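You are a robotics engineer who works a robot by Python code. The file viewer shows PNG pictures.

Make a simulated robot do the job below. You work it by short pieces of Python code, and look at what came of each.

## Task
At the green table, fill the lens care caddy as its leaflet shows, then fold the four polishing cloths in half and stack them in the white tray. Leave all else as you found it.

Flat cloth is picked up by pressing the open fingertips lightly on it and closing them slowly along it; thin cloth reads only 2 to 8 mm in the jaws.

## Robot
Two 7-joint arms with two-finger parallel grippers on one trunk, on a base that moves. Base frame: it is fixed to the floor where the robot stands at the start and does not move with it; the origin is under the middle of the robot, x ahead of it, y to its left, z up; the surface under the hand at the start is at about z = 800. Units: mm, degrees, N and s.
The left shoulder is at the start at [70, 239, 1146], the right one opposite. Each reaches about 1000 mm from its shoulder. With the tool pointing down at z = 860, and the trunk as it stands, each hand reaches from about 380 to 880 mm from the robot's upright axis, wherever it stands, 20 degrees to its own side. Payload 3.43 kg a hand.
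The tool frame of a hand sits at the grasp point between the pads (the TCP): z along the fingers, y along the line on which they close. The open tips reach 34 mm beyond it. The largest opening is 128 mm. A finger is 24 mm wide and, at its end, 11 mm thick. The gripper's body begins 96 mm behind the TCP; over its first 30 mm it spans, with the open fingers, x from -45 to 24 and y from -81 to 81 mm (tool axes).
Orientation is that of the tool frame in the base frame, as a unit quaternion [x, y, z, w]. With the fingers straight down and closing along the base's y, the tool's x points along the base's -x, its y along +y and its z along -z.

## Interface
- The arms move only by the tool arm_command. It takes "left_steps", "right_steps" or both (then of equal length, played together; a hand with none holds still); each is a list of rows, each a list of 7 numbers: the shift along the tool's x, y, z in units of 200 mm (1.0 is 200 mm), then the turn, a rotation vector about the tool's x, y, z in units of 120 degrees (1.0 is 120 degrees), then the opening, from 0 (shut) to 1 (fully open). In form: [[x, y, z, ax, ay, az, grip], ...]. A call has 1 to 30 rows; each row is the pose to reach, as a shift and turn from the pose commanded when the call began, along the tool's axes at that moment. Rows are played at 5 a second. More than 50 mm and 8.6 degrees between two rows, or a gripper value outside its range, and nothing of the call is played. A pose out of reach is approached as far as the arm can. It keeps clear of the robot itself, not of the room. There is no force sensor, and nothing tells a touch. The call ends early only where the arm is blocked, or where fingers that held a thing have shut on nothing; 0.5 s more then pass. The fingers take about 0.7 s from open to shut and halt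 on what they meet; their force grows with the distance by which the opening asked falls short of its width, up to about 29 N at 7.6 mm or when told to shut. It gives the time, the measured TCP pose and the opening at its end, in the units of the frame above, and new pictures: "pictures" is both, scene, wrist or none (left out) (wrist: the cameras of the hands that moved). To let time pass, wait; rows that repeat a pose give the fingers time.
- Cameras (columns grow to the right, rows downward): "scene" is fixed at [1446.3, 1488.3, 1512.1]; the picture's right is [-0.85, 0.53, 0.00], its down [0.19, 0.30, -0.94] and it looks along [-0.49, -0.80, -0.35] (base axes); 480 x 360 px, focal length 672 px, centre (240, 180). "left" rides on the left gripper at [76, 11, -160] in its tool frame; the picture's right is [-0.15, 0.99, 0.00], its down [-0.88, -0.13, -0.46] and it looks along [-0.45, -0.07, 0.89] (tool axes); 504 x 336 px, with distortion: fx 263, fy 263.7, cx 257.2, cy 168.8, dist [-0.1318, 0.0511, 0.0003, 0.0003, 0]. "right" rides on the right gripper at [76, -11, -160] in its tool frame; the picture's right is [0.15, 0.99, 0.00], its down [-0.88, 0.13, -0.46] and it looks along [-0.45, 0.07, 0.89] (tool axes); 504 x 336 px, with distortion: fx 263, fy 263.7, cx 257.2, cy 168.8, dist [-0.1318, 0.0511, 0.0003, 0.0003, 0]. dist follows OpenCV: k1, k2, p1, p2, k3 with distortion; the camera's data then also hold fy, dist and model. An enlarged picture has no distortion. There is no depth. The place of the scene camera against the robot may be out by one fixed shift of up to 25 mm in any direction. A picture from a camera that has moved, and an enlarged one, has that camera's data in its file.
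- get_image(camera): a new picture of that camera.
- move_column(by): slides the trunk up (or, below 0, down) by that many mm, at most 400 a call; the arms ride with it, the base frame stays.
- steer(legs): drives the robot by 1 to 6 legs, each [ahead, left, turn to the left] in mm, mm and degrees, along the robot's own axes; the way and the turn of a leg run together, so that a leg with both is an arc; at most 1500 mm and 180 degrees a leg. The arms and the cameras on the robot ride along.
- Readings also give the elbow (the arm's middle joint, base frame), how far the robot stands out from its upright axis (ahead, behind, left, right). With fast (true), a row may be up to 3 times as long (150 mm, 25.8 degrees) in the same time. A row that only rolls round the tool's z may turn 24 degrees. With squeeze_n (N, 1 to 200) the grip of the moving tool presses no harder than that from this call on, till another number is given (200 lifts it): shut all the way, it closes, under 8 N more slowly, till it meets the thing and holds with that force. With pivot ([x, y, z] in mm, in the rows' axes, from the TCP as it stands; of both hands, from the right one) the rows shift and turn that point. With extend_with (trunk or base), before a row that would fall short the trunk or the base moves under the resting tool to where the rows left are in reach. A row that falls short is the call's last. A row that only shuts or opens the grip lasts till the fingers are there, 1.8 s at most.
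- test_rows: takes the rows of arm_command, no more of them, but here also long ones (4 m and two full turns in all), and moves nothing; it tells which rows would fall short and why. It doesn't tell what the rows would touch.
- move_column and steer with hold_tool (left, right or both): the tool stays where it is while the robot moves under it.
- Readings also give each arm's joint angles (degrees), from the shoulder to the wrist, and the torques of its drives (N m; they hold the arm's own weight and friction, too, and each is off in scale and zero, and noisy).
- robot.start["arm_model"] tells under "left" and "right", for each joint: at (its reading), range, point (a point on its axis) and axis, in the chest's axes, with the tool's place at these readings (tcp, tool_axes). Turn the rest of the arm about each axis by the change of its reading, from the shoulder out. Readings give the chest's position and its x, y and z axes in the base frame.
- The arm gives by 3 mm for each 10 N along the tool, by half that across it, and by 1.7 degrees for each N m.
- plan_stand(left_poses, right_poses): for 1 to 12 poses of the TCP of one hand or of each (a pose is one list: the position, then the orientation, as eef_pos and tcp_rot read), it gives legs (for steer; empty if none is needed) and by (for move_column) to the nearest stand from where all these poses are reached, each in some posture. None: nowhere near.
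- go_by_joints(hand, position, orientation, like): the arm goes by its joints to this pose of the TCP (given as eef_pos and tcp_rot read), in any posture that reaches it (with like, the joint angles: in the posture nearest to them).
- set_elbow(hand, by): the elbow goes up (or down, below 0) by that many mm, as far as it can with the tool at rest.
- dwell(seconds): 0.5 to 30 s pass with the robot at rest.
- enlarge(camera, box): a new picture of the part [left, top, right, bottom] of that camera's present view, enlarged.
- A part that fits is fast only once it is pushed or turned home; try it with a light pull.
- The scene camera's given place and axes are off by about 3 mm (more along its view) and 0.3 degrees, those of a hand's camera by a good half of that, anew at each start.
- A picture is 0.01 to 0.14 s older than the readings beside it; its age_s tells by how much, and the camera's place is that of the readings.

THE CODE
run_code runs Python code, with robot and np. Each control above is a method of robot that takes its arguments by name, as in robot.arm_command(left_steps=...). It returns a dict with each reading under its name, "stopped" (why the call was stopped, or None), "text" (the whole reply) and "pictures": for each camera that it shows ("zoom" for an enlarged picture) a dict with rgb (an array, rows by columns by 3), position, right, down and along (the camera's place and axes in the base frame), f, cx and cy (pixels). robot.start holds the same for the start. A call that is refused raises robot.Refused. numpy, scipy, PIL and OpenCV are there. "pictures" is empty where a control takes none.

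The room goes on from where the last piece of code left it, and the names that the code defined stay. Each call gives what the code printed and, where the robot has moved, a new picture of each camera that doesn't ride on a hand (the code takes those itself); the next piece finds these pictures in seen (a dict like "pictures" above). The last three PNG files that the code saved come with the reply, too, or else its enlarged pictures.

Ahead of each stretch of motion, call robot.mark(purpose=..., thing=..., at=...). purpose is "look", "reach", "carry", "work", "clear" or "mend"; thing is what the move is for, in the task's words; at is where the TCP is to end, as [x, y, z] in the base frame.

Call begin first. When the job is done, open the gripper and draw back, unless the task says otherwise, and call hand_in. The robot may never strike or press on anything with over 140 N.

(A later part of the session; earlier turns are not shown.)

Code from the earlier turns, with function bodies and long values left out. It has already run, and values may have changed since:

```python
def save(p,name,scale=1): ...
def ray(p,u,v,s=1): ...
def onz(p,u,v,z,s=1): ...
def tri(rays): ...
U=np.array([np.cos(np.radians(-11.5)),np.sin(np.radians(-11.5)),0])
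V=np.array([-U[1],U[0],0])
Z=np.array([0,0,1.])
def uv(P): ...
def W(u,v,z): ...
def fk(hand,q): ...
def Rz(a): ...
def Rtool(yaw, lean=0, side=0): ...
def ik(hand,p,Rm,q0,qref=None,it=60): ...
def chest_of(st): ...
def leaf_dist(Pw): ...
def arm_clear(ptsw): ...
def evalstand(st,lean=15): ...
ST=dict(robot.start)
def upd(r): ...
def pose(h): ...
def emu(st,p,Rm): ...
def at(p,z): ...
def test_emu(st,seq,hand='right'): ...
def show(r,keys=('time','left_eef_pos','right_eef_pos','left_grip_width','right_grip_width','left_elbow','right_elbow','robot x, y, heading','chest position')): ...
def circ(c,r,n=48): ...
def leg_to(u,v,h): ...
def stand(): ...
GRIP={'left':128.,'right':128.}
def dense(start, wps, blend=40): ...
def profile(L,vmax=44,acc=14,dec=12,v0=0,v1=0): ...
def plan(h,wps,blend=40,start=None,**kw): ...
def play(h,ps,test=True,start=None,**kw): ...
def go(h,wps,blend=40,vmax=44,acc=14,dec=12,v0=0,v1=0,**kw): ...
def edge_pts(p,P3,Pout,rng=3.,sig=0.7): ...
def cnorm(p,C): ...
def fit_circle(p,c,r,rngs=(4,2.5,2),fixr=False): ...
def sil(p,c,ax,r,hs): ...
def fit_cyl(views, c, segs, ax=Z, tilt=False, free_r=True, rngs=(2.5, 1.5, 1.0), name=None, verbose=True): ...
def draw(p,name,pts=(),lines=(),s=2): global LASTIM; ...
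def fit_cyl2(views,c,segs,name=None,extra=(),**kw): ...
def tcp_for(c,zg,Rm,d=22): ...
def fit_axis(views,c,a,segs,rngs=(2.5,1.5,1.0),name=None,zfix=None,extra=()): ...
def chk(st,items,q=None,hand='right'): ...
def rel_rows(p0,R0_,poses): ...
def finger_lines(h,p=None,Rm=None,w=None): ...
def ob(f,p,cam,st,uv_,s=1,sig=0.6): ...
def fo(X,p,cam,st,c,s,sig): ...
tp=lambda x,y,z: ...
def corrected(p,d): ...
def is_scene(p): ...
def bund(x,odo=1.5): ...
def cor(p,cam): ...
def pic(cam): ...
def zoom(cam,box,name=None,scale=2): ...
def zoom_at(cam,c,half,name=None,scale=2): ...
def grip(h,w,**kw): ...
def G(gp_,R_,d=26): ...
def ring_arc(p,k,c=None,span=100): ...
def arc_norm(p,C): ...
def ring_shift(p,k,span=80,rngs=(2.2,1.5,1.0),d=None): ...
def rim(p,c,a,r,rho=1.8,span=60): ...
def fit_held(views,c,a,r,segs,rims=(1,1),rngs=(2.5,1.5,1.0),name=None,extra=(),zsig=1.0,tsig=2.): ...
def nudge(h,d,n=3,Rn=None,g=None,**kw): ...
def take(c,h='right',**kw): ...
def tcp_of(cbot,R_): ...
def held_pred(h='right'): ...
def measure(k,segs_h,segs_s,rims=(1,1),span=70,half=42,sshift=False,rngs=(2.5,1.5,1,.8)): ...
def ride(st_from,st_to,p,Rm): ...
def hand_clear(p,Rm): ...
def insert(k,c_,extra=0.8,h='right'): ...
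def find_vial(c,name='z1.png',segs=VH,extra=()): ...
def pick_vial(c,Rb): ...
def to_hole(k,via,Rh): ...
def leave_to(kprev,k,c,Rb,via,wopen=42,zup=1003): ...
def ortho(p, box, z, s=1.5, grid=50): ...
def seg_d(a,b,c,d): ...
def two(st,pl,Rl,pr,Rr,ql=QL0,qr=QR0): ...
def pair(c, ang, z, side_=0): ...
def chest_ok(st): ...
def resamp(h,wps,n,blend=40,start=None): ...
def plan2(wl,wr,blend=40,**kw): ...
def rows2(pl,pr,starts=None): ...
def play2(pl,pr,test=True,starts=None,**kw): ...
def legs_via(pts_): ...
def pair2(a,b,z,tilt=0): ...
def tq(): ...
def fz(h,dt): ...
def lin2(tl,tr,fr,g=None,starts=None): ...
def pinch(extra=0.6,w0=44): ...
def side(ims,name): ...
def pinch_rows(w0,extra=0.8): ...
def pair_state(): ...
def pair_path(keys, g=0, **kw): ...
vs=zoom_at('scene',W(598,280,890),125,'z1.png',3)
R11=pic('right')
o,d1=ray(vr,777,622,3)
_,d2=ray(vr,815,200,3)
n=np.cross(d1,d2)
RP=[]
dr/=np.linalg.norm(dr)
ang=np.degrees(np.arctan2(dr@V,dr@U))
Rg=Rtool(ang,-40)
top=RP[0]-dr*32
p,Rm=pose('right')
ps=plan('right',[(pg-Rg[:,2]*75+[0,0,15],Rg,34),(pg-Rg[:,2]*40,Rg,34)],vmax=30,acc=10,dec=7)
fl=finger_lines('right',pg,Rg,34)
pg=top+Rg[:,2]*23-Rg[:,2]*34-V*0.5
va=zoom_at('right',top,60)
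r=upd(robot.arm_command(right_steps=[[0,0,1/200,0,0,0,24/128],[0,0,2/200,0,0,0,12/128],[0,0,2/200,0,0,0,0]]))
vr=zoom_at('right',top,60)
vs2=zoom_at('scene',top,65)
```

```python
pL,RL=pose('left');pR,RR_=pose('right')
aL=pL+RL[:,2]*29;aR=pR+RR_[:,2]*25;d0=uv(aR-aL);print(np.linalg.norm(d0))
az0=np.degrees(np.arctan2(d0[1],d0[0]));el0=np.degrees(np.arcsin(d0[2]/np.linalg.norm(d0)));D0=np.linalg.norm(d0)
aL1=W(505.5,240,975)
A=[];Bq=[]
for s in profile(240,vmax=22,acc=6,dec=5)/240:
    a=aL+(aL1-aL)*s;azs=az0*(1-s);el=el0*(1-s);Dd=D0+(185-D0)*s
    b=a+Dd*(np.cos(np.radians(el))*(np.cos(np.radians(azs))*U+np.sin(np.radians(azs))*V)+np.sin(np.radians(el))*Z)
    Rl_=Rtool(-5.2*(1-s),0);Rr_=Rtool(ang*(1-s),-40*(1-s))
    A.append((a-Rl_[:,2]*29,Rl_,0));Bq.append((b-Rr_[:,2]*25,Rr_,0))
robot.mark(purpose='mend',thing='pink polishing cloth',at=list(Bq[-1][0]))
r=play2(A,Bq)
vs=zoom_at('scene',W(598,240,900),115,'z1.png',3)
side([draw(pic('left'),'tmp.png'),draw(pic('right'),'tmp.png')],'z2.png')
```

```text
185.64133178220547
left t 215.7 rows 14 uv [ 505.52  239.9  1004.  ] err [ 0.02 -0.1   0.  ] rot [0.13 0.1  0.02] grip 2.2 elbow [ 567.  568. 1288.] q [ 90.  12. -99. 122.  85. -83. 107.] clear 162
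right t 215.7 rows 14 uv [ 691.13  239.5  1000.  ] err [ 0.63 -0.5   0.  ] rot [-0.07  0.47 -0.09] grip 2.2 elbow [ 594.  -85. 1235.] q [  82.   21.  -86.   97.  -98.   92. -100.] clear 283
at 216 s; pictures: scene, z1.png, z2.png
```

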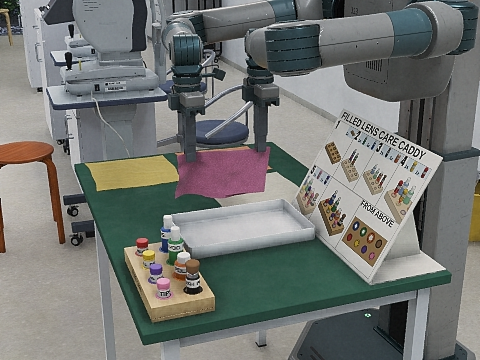

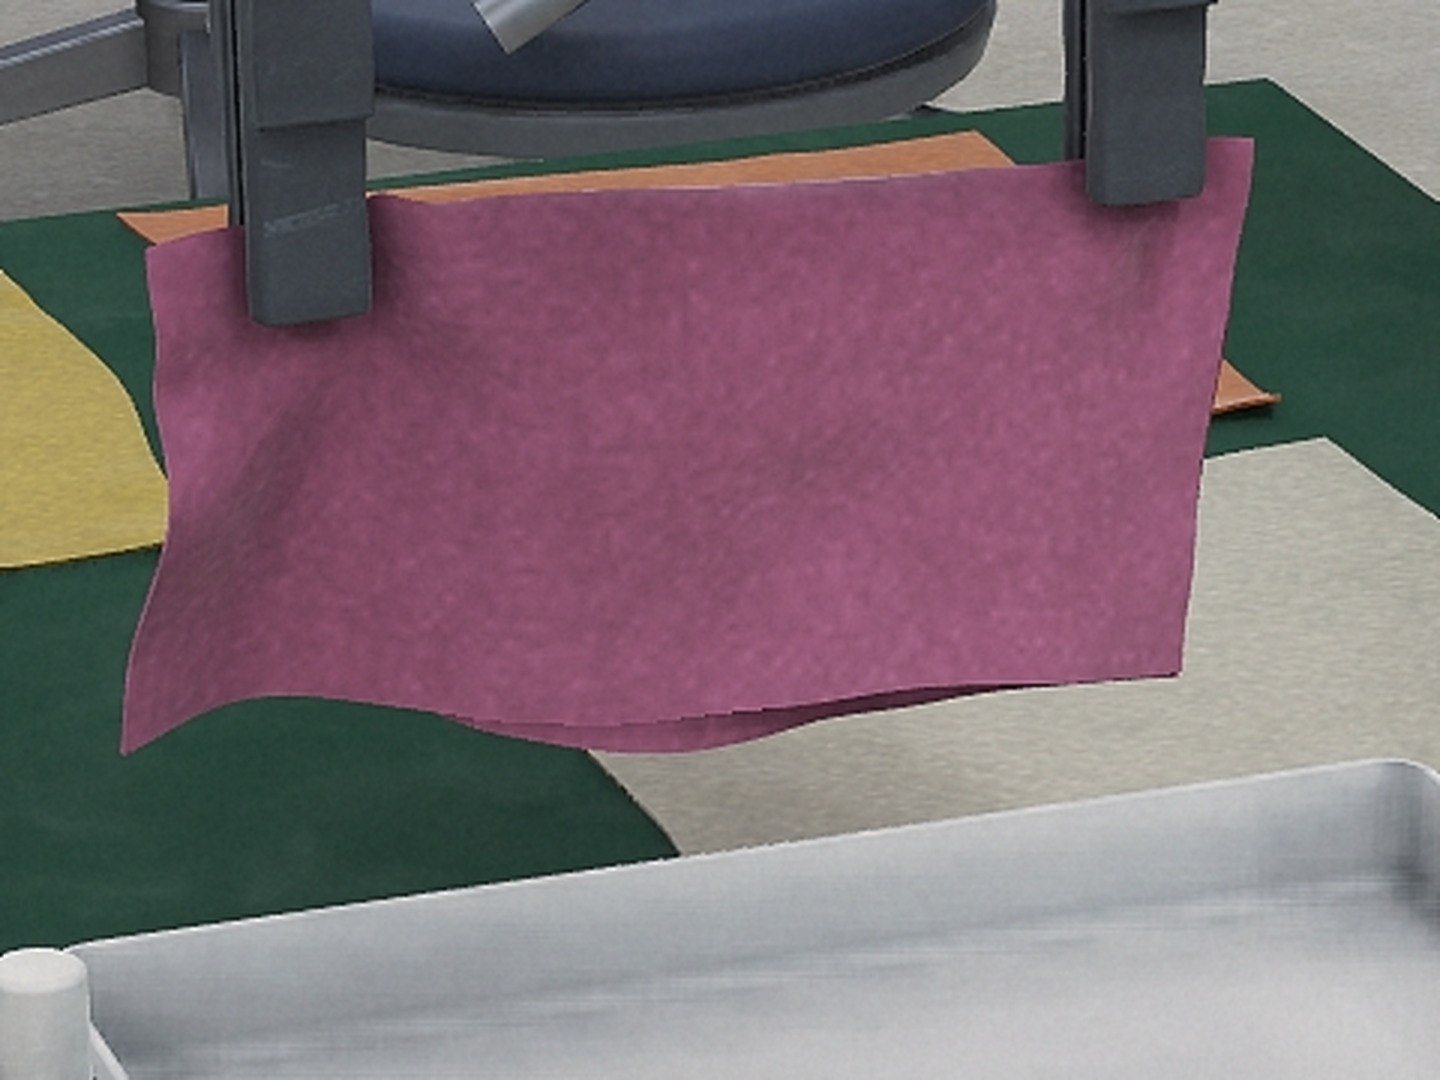

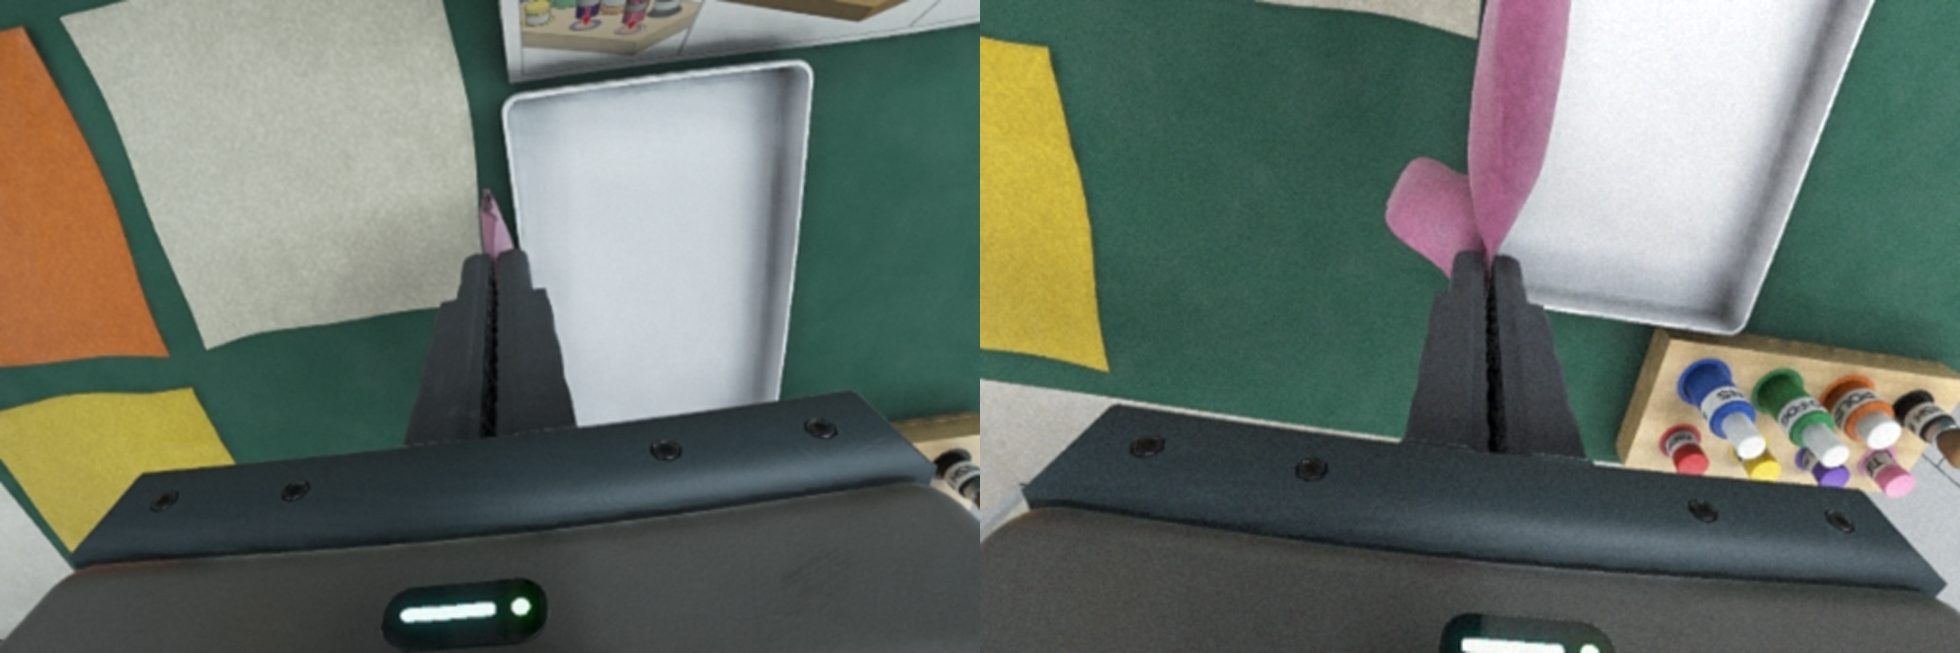

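```python
vr=zoom('right',[170,0,340,170],'z1.png',3)
vl=zoom('left',[205,75,300,140],'z2.png',2)
print([uv(onz(pic('right'),u*2016/1960-1008,v*2016/1960,866,2)) for u,v in [(1387,210),(1420,158),(1470,175),(1450,272)]])
```

```text
[array([693.04, 185.08, 866.  ]), array([661.01, 201.15, 866.  ]), array([666.41, 230.12, 866.  ]), array([725.9 , 226.13, 866.  ])]
at 216 s; pictures: z1.png, z2.png
```

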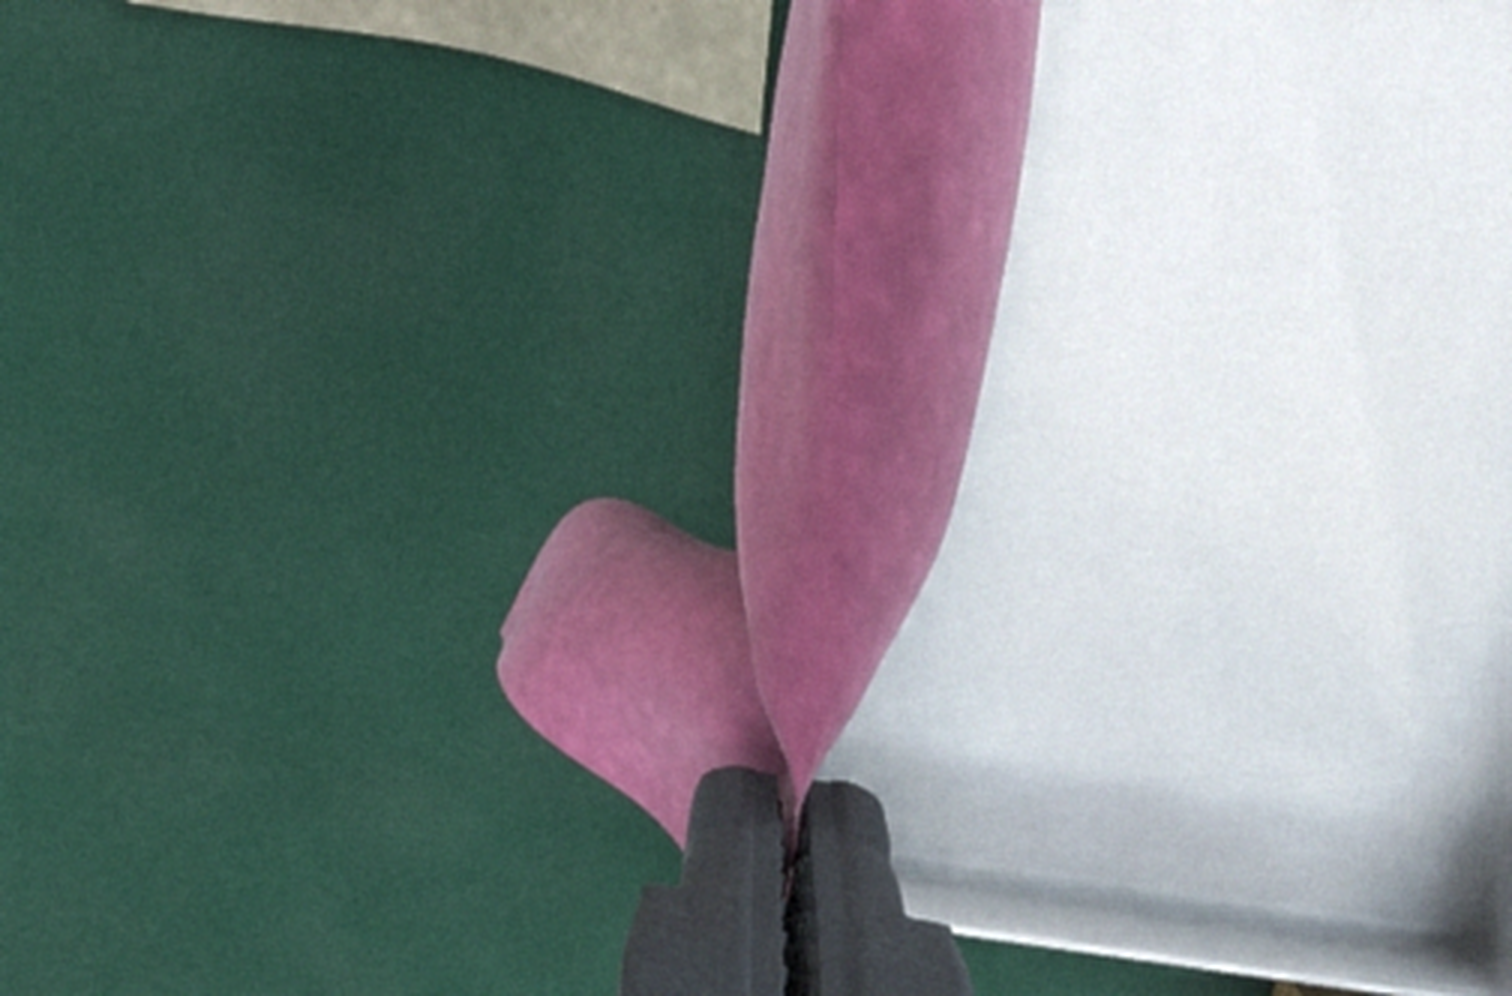

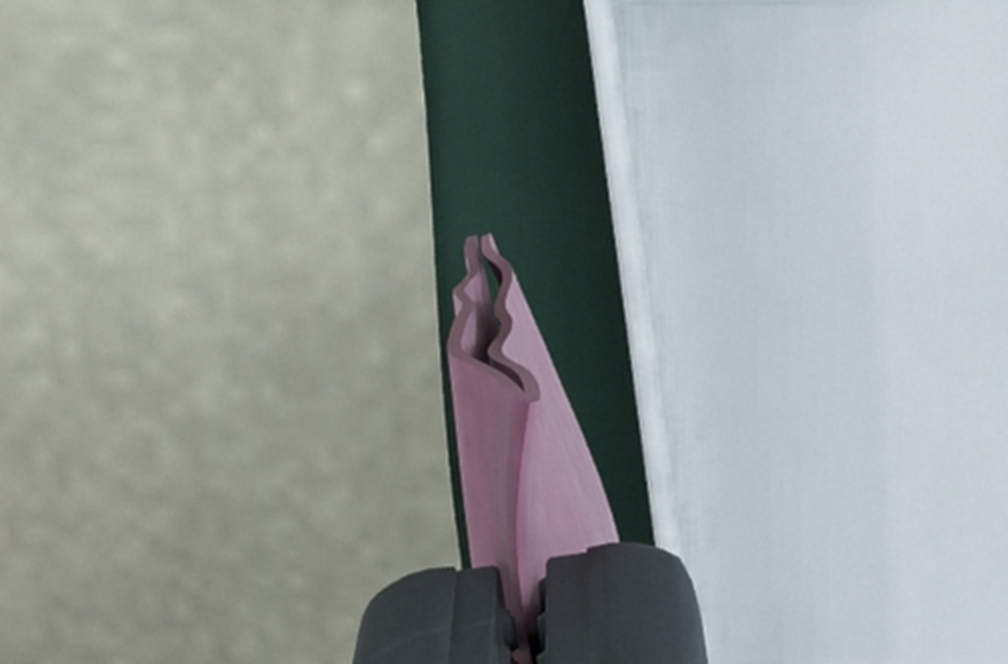

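```python
from scipy.interpolate import PchipInterpolator
def hand_path(h,keys,S,ss,g=0):
    p,Rm=pose(h);K=np.vstack([uv(p)]+[np.array(k,float) for k in keys]);f=PchipInterpolator(S,K)
    return [(W(*f(s)),Rtool(0,0),g) for s in ss]
def lay_keys(u,L,zs,edge=286):
    # TCP keys for one hand: L = length hanging below the tips, zs = top of what is in the tray
    t=34
    return [(u,edge-22,max(835+L+8,zs+L+20)+t),(u,edge-8,zs+L+2+t),(u,edge+16,zs+L-12+t),(u,edge+L*.55,zs+L*.48+t),(u,edge+L-16,zs+19+t),(u,edge+L,zs+8.5+t)]
def lay(ul,ur,Ll,Lr,zs,edge=286,**kw):
    kl=lay_keys(ul,Ll,zs,edge);kr=lay_keys(ur,Lr,zs,edge)
    K=np.vstack([uv(pose('left')[0])]+kl);S=np.r_[0,np.cumsum(np.maximum(np.linalg.norm(np.diff(K,axis=0),axis=1),1))]
    ss=profile(S[-1],vmax=15,acc=5,dec=3)
    return play2(hand_path('left',kl,S,ss),hand_path('right',kr,S,ss))
def look_tray(n1='z1.png',n2='z2.png'):
    vs=zoom_at('scene',W(598,348,820),105,n1,3);side([draw(pic('left'),'tmp.png'),draw(pic('right'),'tmp.png')],n2);return vs
chk(stand(),[('left end',W(503,400,846),Rtool(0,0))],hand='left');print(hand_clear(W(503,400,846),Rtool(0,0)))
robot.mark(purpose='carry',thing='pink polishing cloth',at=list(W(598,396,846)))
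r=lay(503,690,115,106,804)
vs=look_tray()
```

```text
left end [  69.   35. -103.  124.   61.  -80.   90.] 0.0 margin 20.0 clear 94 elbow [ 473.  728. 1158.] wrist [ 503.  400. 1082.]
60.207972893961475
left t 220.9 rows 19 uv [502.95 400.   846.2 ] err [-0.05 -1.   -0.3 ] rot [0.   0.   0.02] grip 2.2 elbow [ 495.  716. 1200.] q [  78.   33. -113.  125.   63.  -72.   95.] clear 120
right t 220.9 rows 19 uv [690.44 393.35 846.6 ] err [0.44 1.35 0.1 ] rot [-0.14 -0.22 -0.09] grip 2.6 elbow [ 577.   79. 1150.] q [  71.   -2.  -93.   69. -108.   80. -103.] clear 219
at 221 s; pictures: scene, z1.png, z2.png
```

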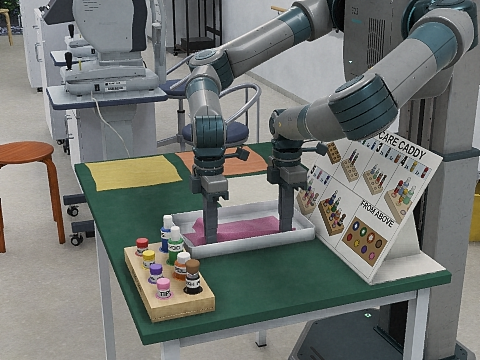

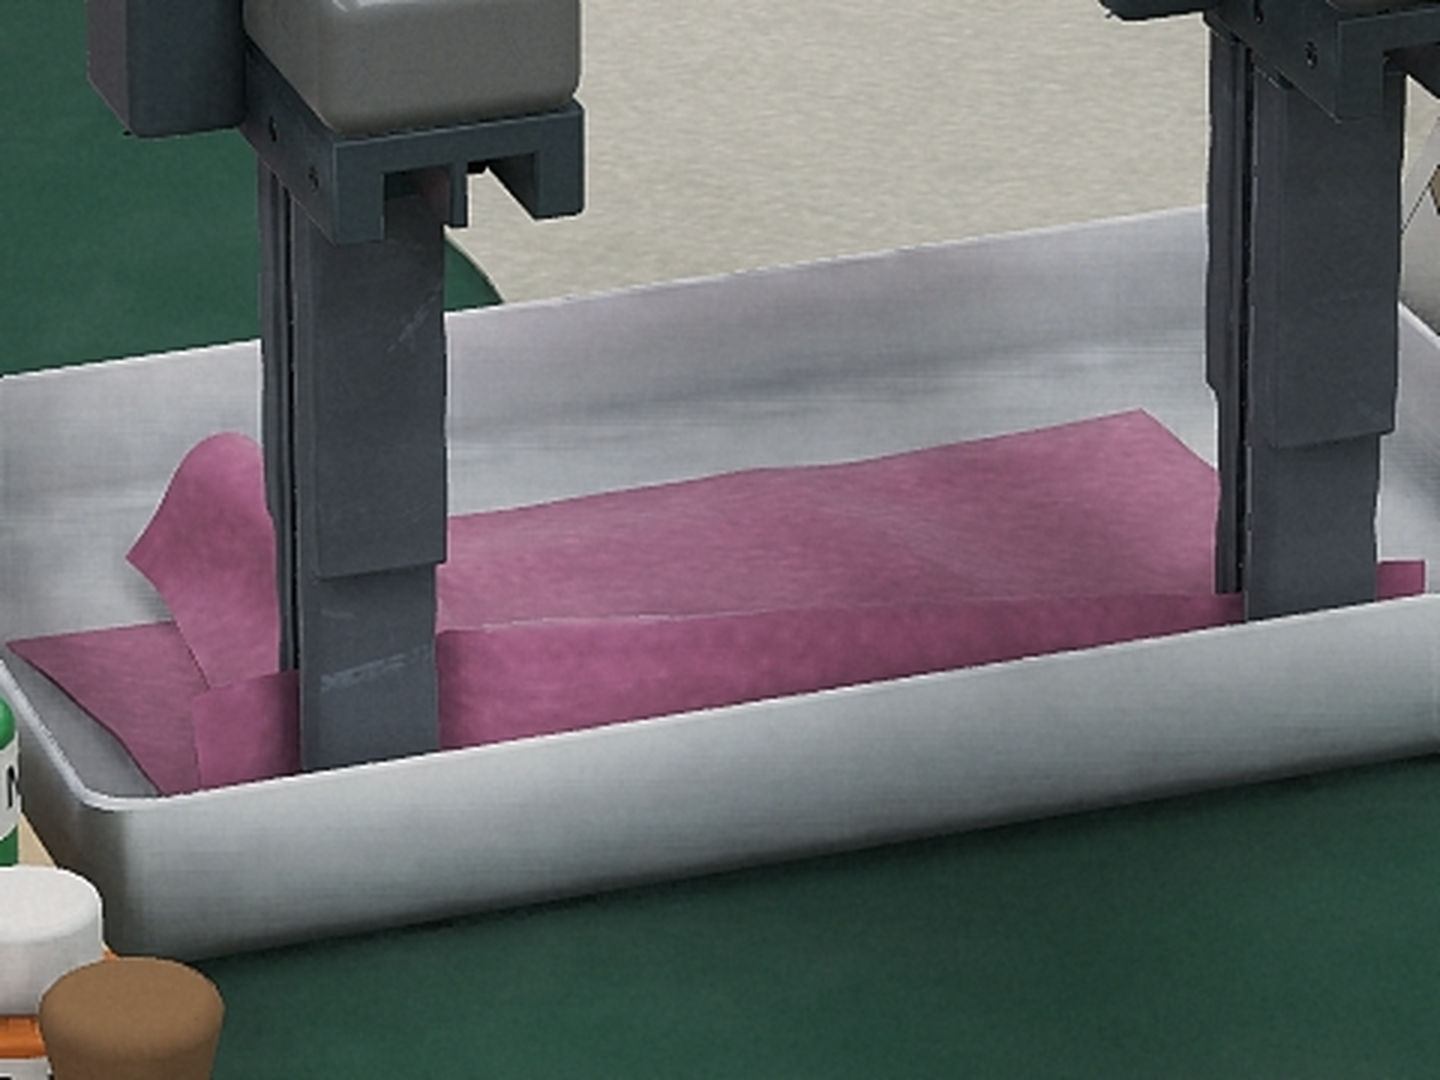

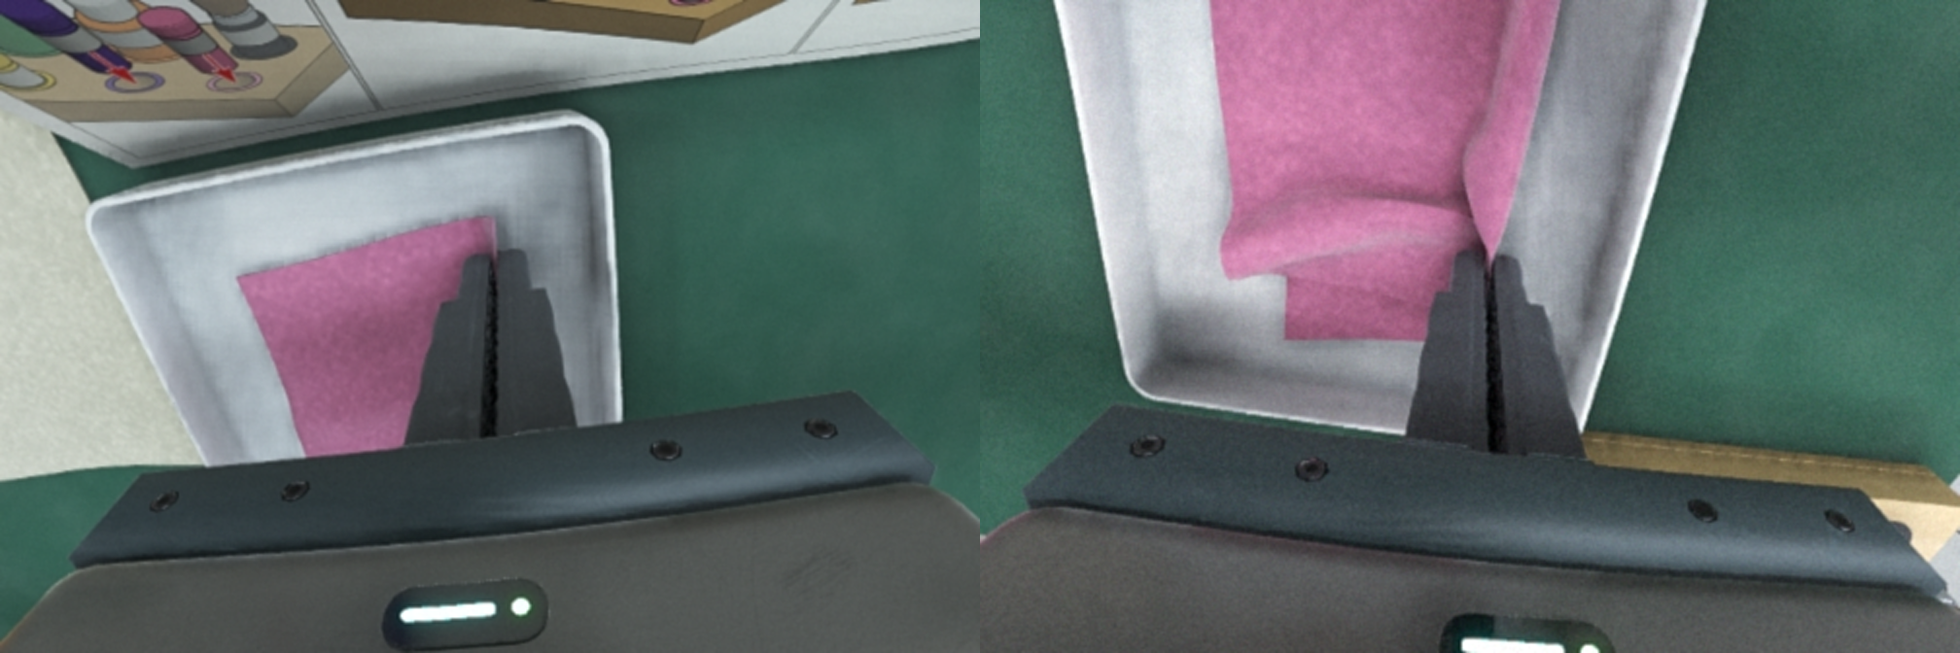

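```python
def release(cmax=418,up=105,w=18):
    out=[]
    for h in ('left','right'):
        p,Rm=pose(h);u,v,z=uv(p);dv=cmax-v
        out.append([(W(u,v+a,z+b),Rm,g) for a,b,g in [(3,0,w),(7,0,w),(9,0.5,w),(9+(dv-9)*.5,2,w),(dv,6,w),(dv,18,w),(dv,40,w),(dv-3,68,w+6),(dv-8,up-12,w+14),(dv-12,up,w+20)]])
    return play2(*out)
robot.mark(purpose='clear',thing='pink polishing cloth',at=list(W(598,406,950)))
r=release()
vs=look_tray()
tb=(420,780,230,470);side([ortho(pic('left'),tb,808,2.4),ortho(pic('right'),tb,808,2.4),ortho(vs,tb,808,2.4)],'z3.png')
```

```text
left t 224.0 rows 10 uv [503.2  406.79 950.5 ] err [ 0.25  0.79 -0.7 ] rot [-0.33  0.15  0.  ] grip 37.8 elbow [ 495.  734. 1272.] q [  88.   36. -108.  133.   75.  -77.   95.] clear 154
right t 224.0 rows 10 uv [690.97 404.27 950.4 ] err [ 0.53 -1.73 -1.2 ] rot [ 0.2  -0.25  0.  ] grip 38.4 elbow [ 594.   77. 1208.] q [  78.   -1.  -89.   75. -102.   88. -100.] clear 238
at 224 s; pictures: scene, z1.png, z2.png, z3.png
```

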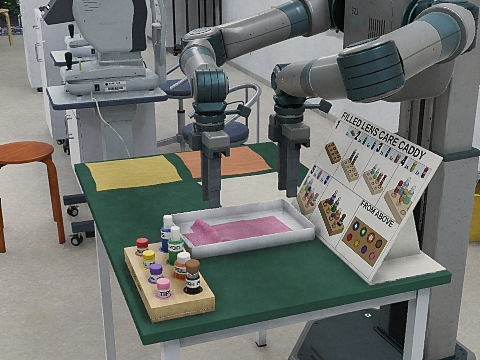

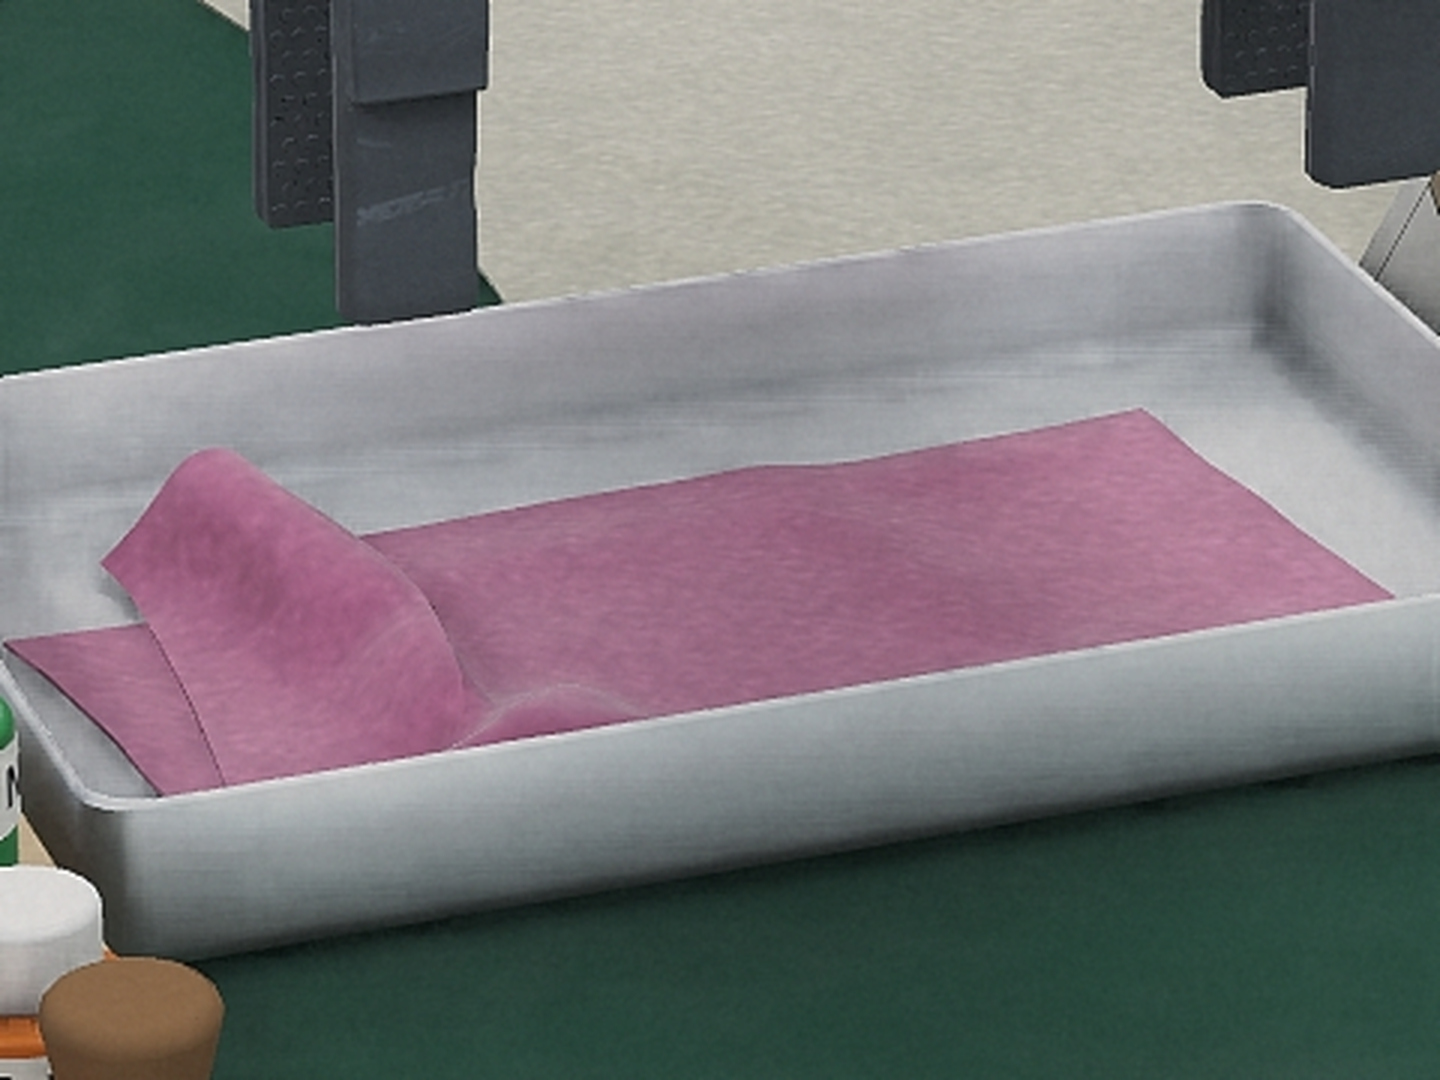

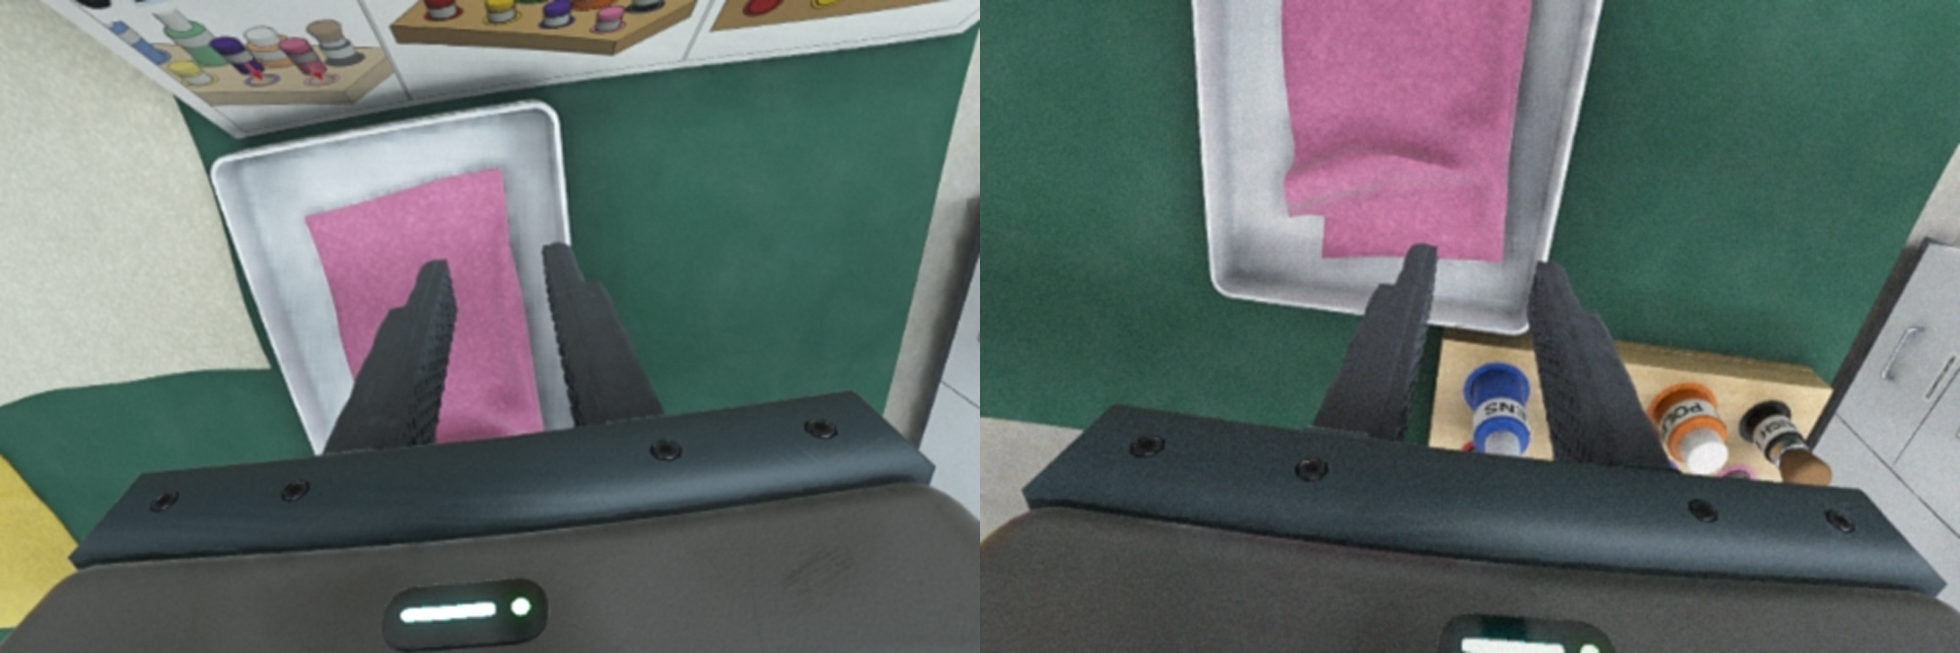

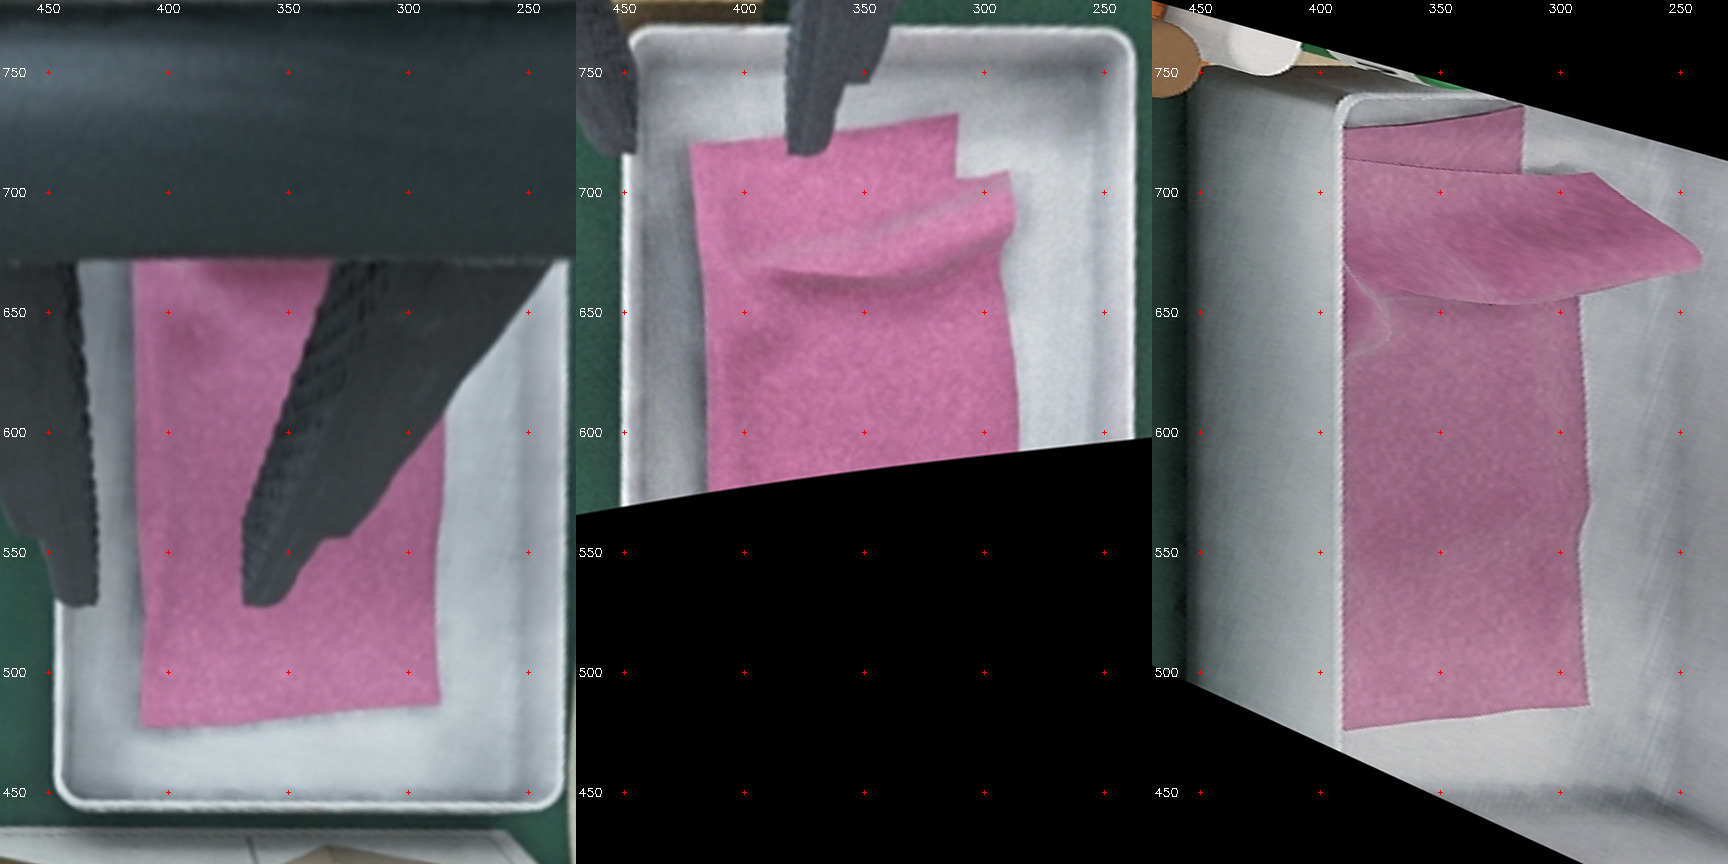

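```python
robot.mark(purpose='mend',thing='pink polishing cloth',at=list(W(727,305,838.5)))
R0_=Rtool(0,0)
r=go('right',[(W(699,298,890),R0_,0),(W(700,297,862),R0_,0)],blend=20,vmax=30,acc=10,dec=7)
t0r=tq()[1]
p,_=pose('right')
r=play('right',[(W(u,297,z),R0_,0) for u,z in [(700.5,855),(701.5,848),(702.5,843),(703,839.8),(703,838.2)]],test=False);print('force',fz('right',tq()[1]-t0r))
vr=zoom_at('right',W(700,320,808),70);vs=zoom_at('scene',W(690,320,815),50);side([draw(vr,'tmp.png'),draw(vs,'tmp.png')],'z1.png')
```

```text
right t 225.9 rows 8 uv [699.35 295.87 862.6 ] err [-0.86 -0.98  0.6 ] rot err [ 0.01  0.11 -0.09] grip 0.0 elbow [ 587.  -19. 1162.] q [  72.   12.  -93.   82. -107.   81. -104.] chest z 1293.5
right t 227.1 rows 5 uv [703.17 297.16 840.9 ] err [0.2  0.12 2.7 ] rot err [ 0.11 -0.01 -0.09] grip 0.0 elbow [ 583.  -14. 1151.] q [  71.   11.  -94.   80. -108.   79. -105.] chest z 1293.6
force [-0.77 -0.17  2.75]
at 227 s; pictures: scene, z1.png
```

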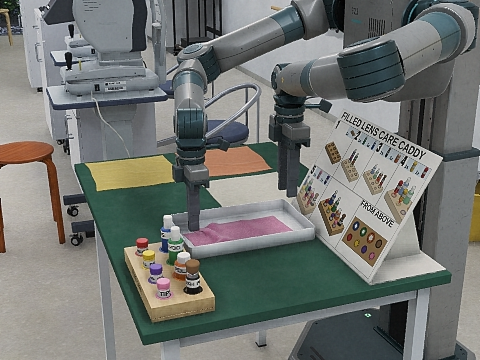

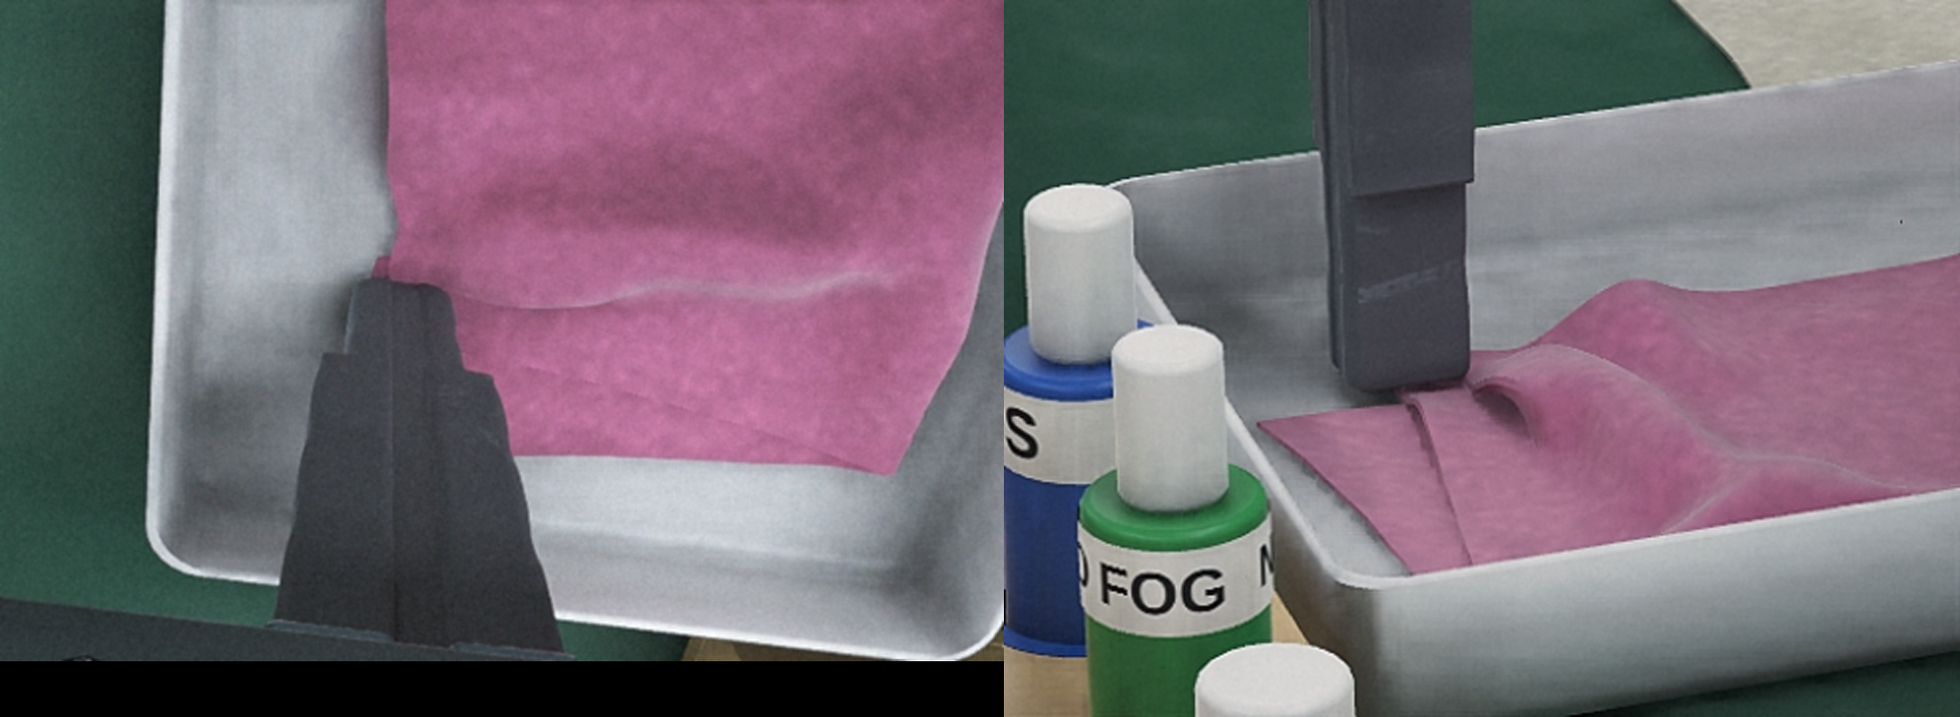

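```python
def slide(h,d,n):
    p,Rm=pose(h);dt=Rm.T@np.array(d,float)
    fr=(1-np.cos(np.pi*np.arange(1,n+1)/n))/2
    r=upd(robot.arm_command(**{h+'_steps':[list(dt*f/200)+[0,0,0,GRIP[h]/128] for f in fr]}));print(r['stopped'],uv(pose(h)[0]));return r
slide('right',W(19,5,0),7);print('force',fz('right',tq()[1]-t0r))
vr=zoom_at('right',W(700,320,808),70);vs=zoom_at('scene',W(690,320,815),50);side([draw(vr,'tmp.png'),draw(vs,'tmp.png')],'z1.png')
```

```text
None [720.98 301.9  840.1 ]
force [-4.78 -2.43  5.42]
at 229 s; pictures: scene, z1.png
```

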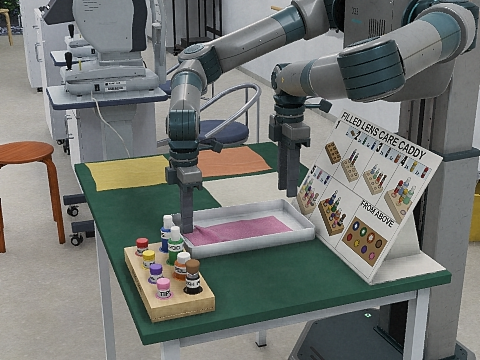

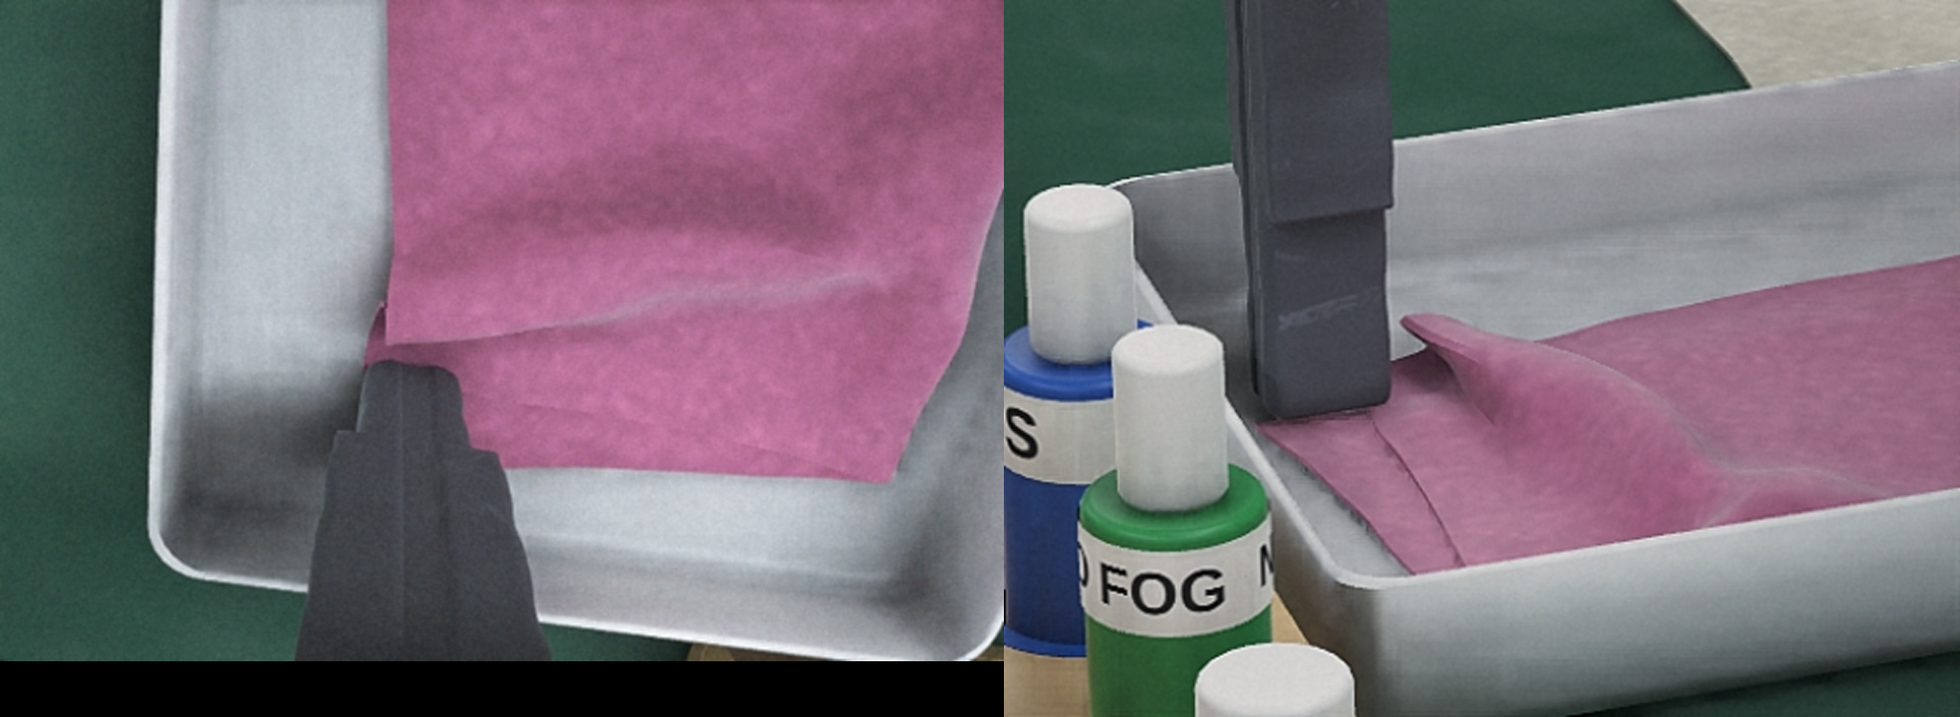

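```python
slide('right',W(14,4,0),6);print('force',fz('right',tq()[1]-t0r))
vr=zoom_at('right',W(705,320,808),70);vs=zoom_at('scene',W(690,320,815),50);side([draw(vr,'tmp.png'),draw(vs,'tmp.png')],'z1.png')
```

```text
None [735.01 306.69 840.2 ]
force [-6.01 -1.61  5.61]
at 230 s; pictures: scene, z1.png
```

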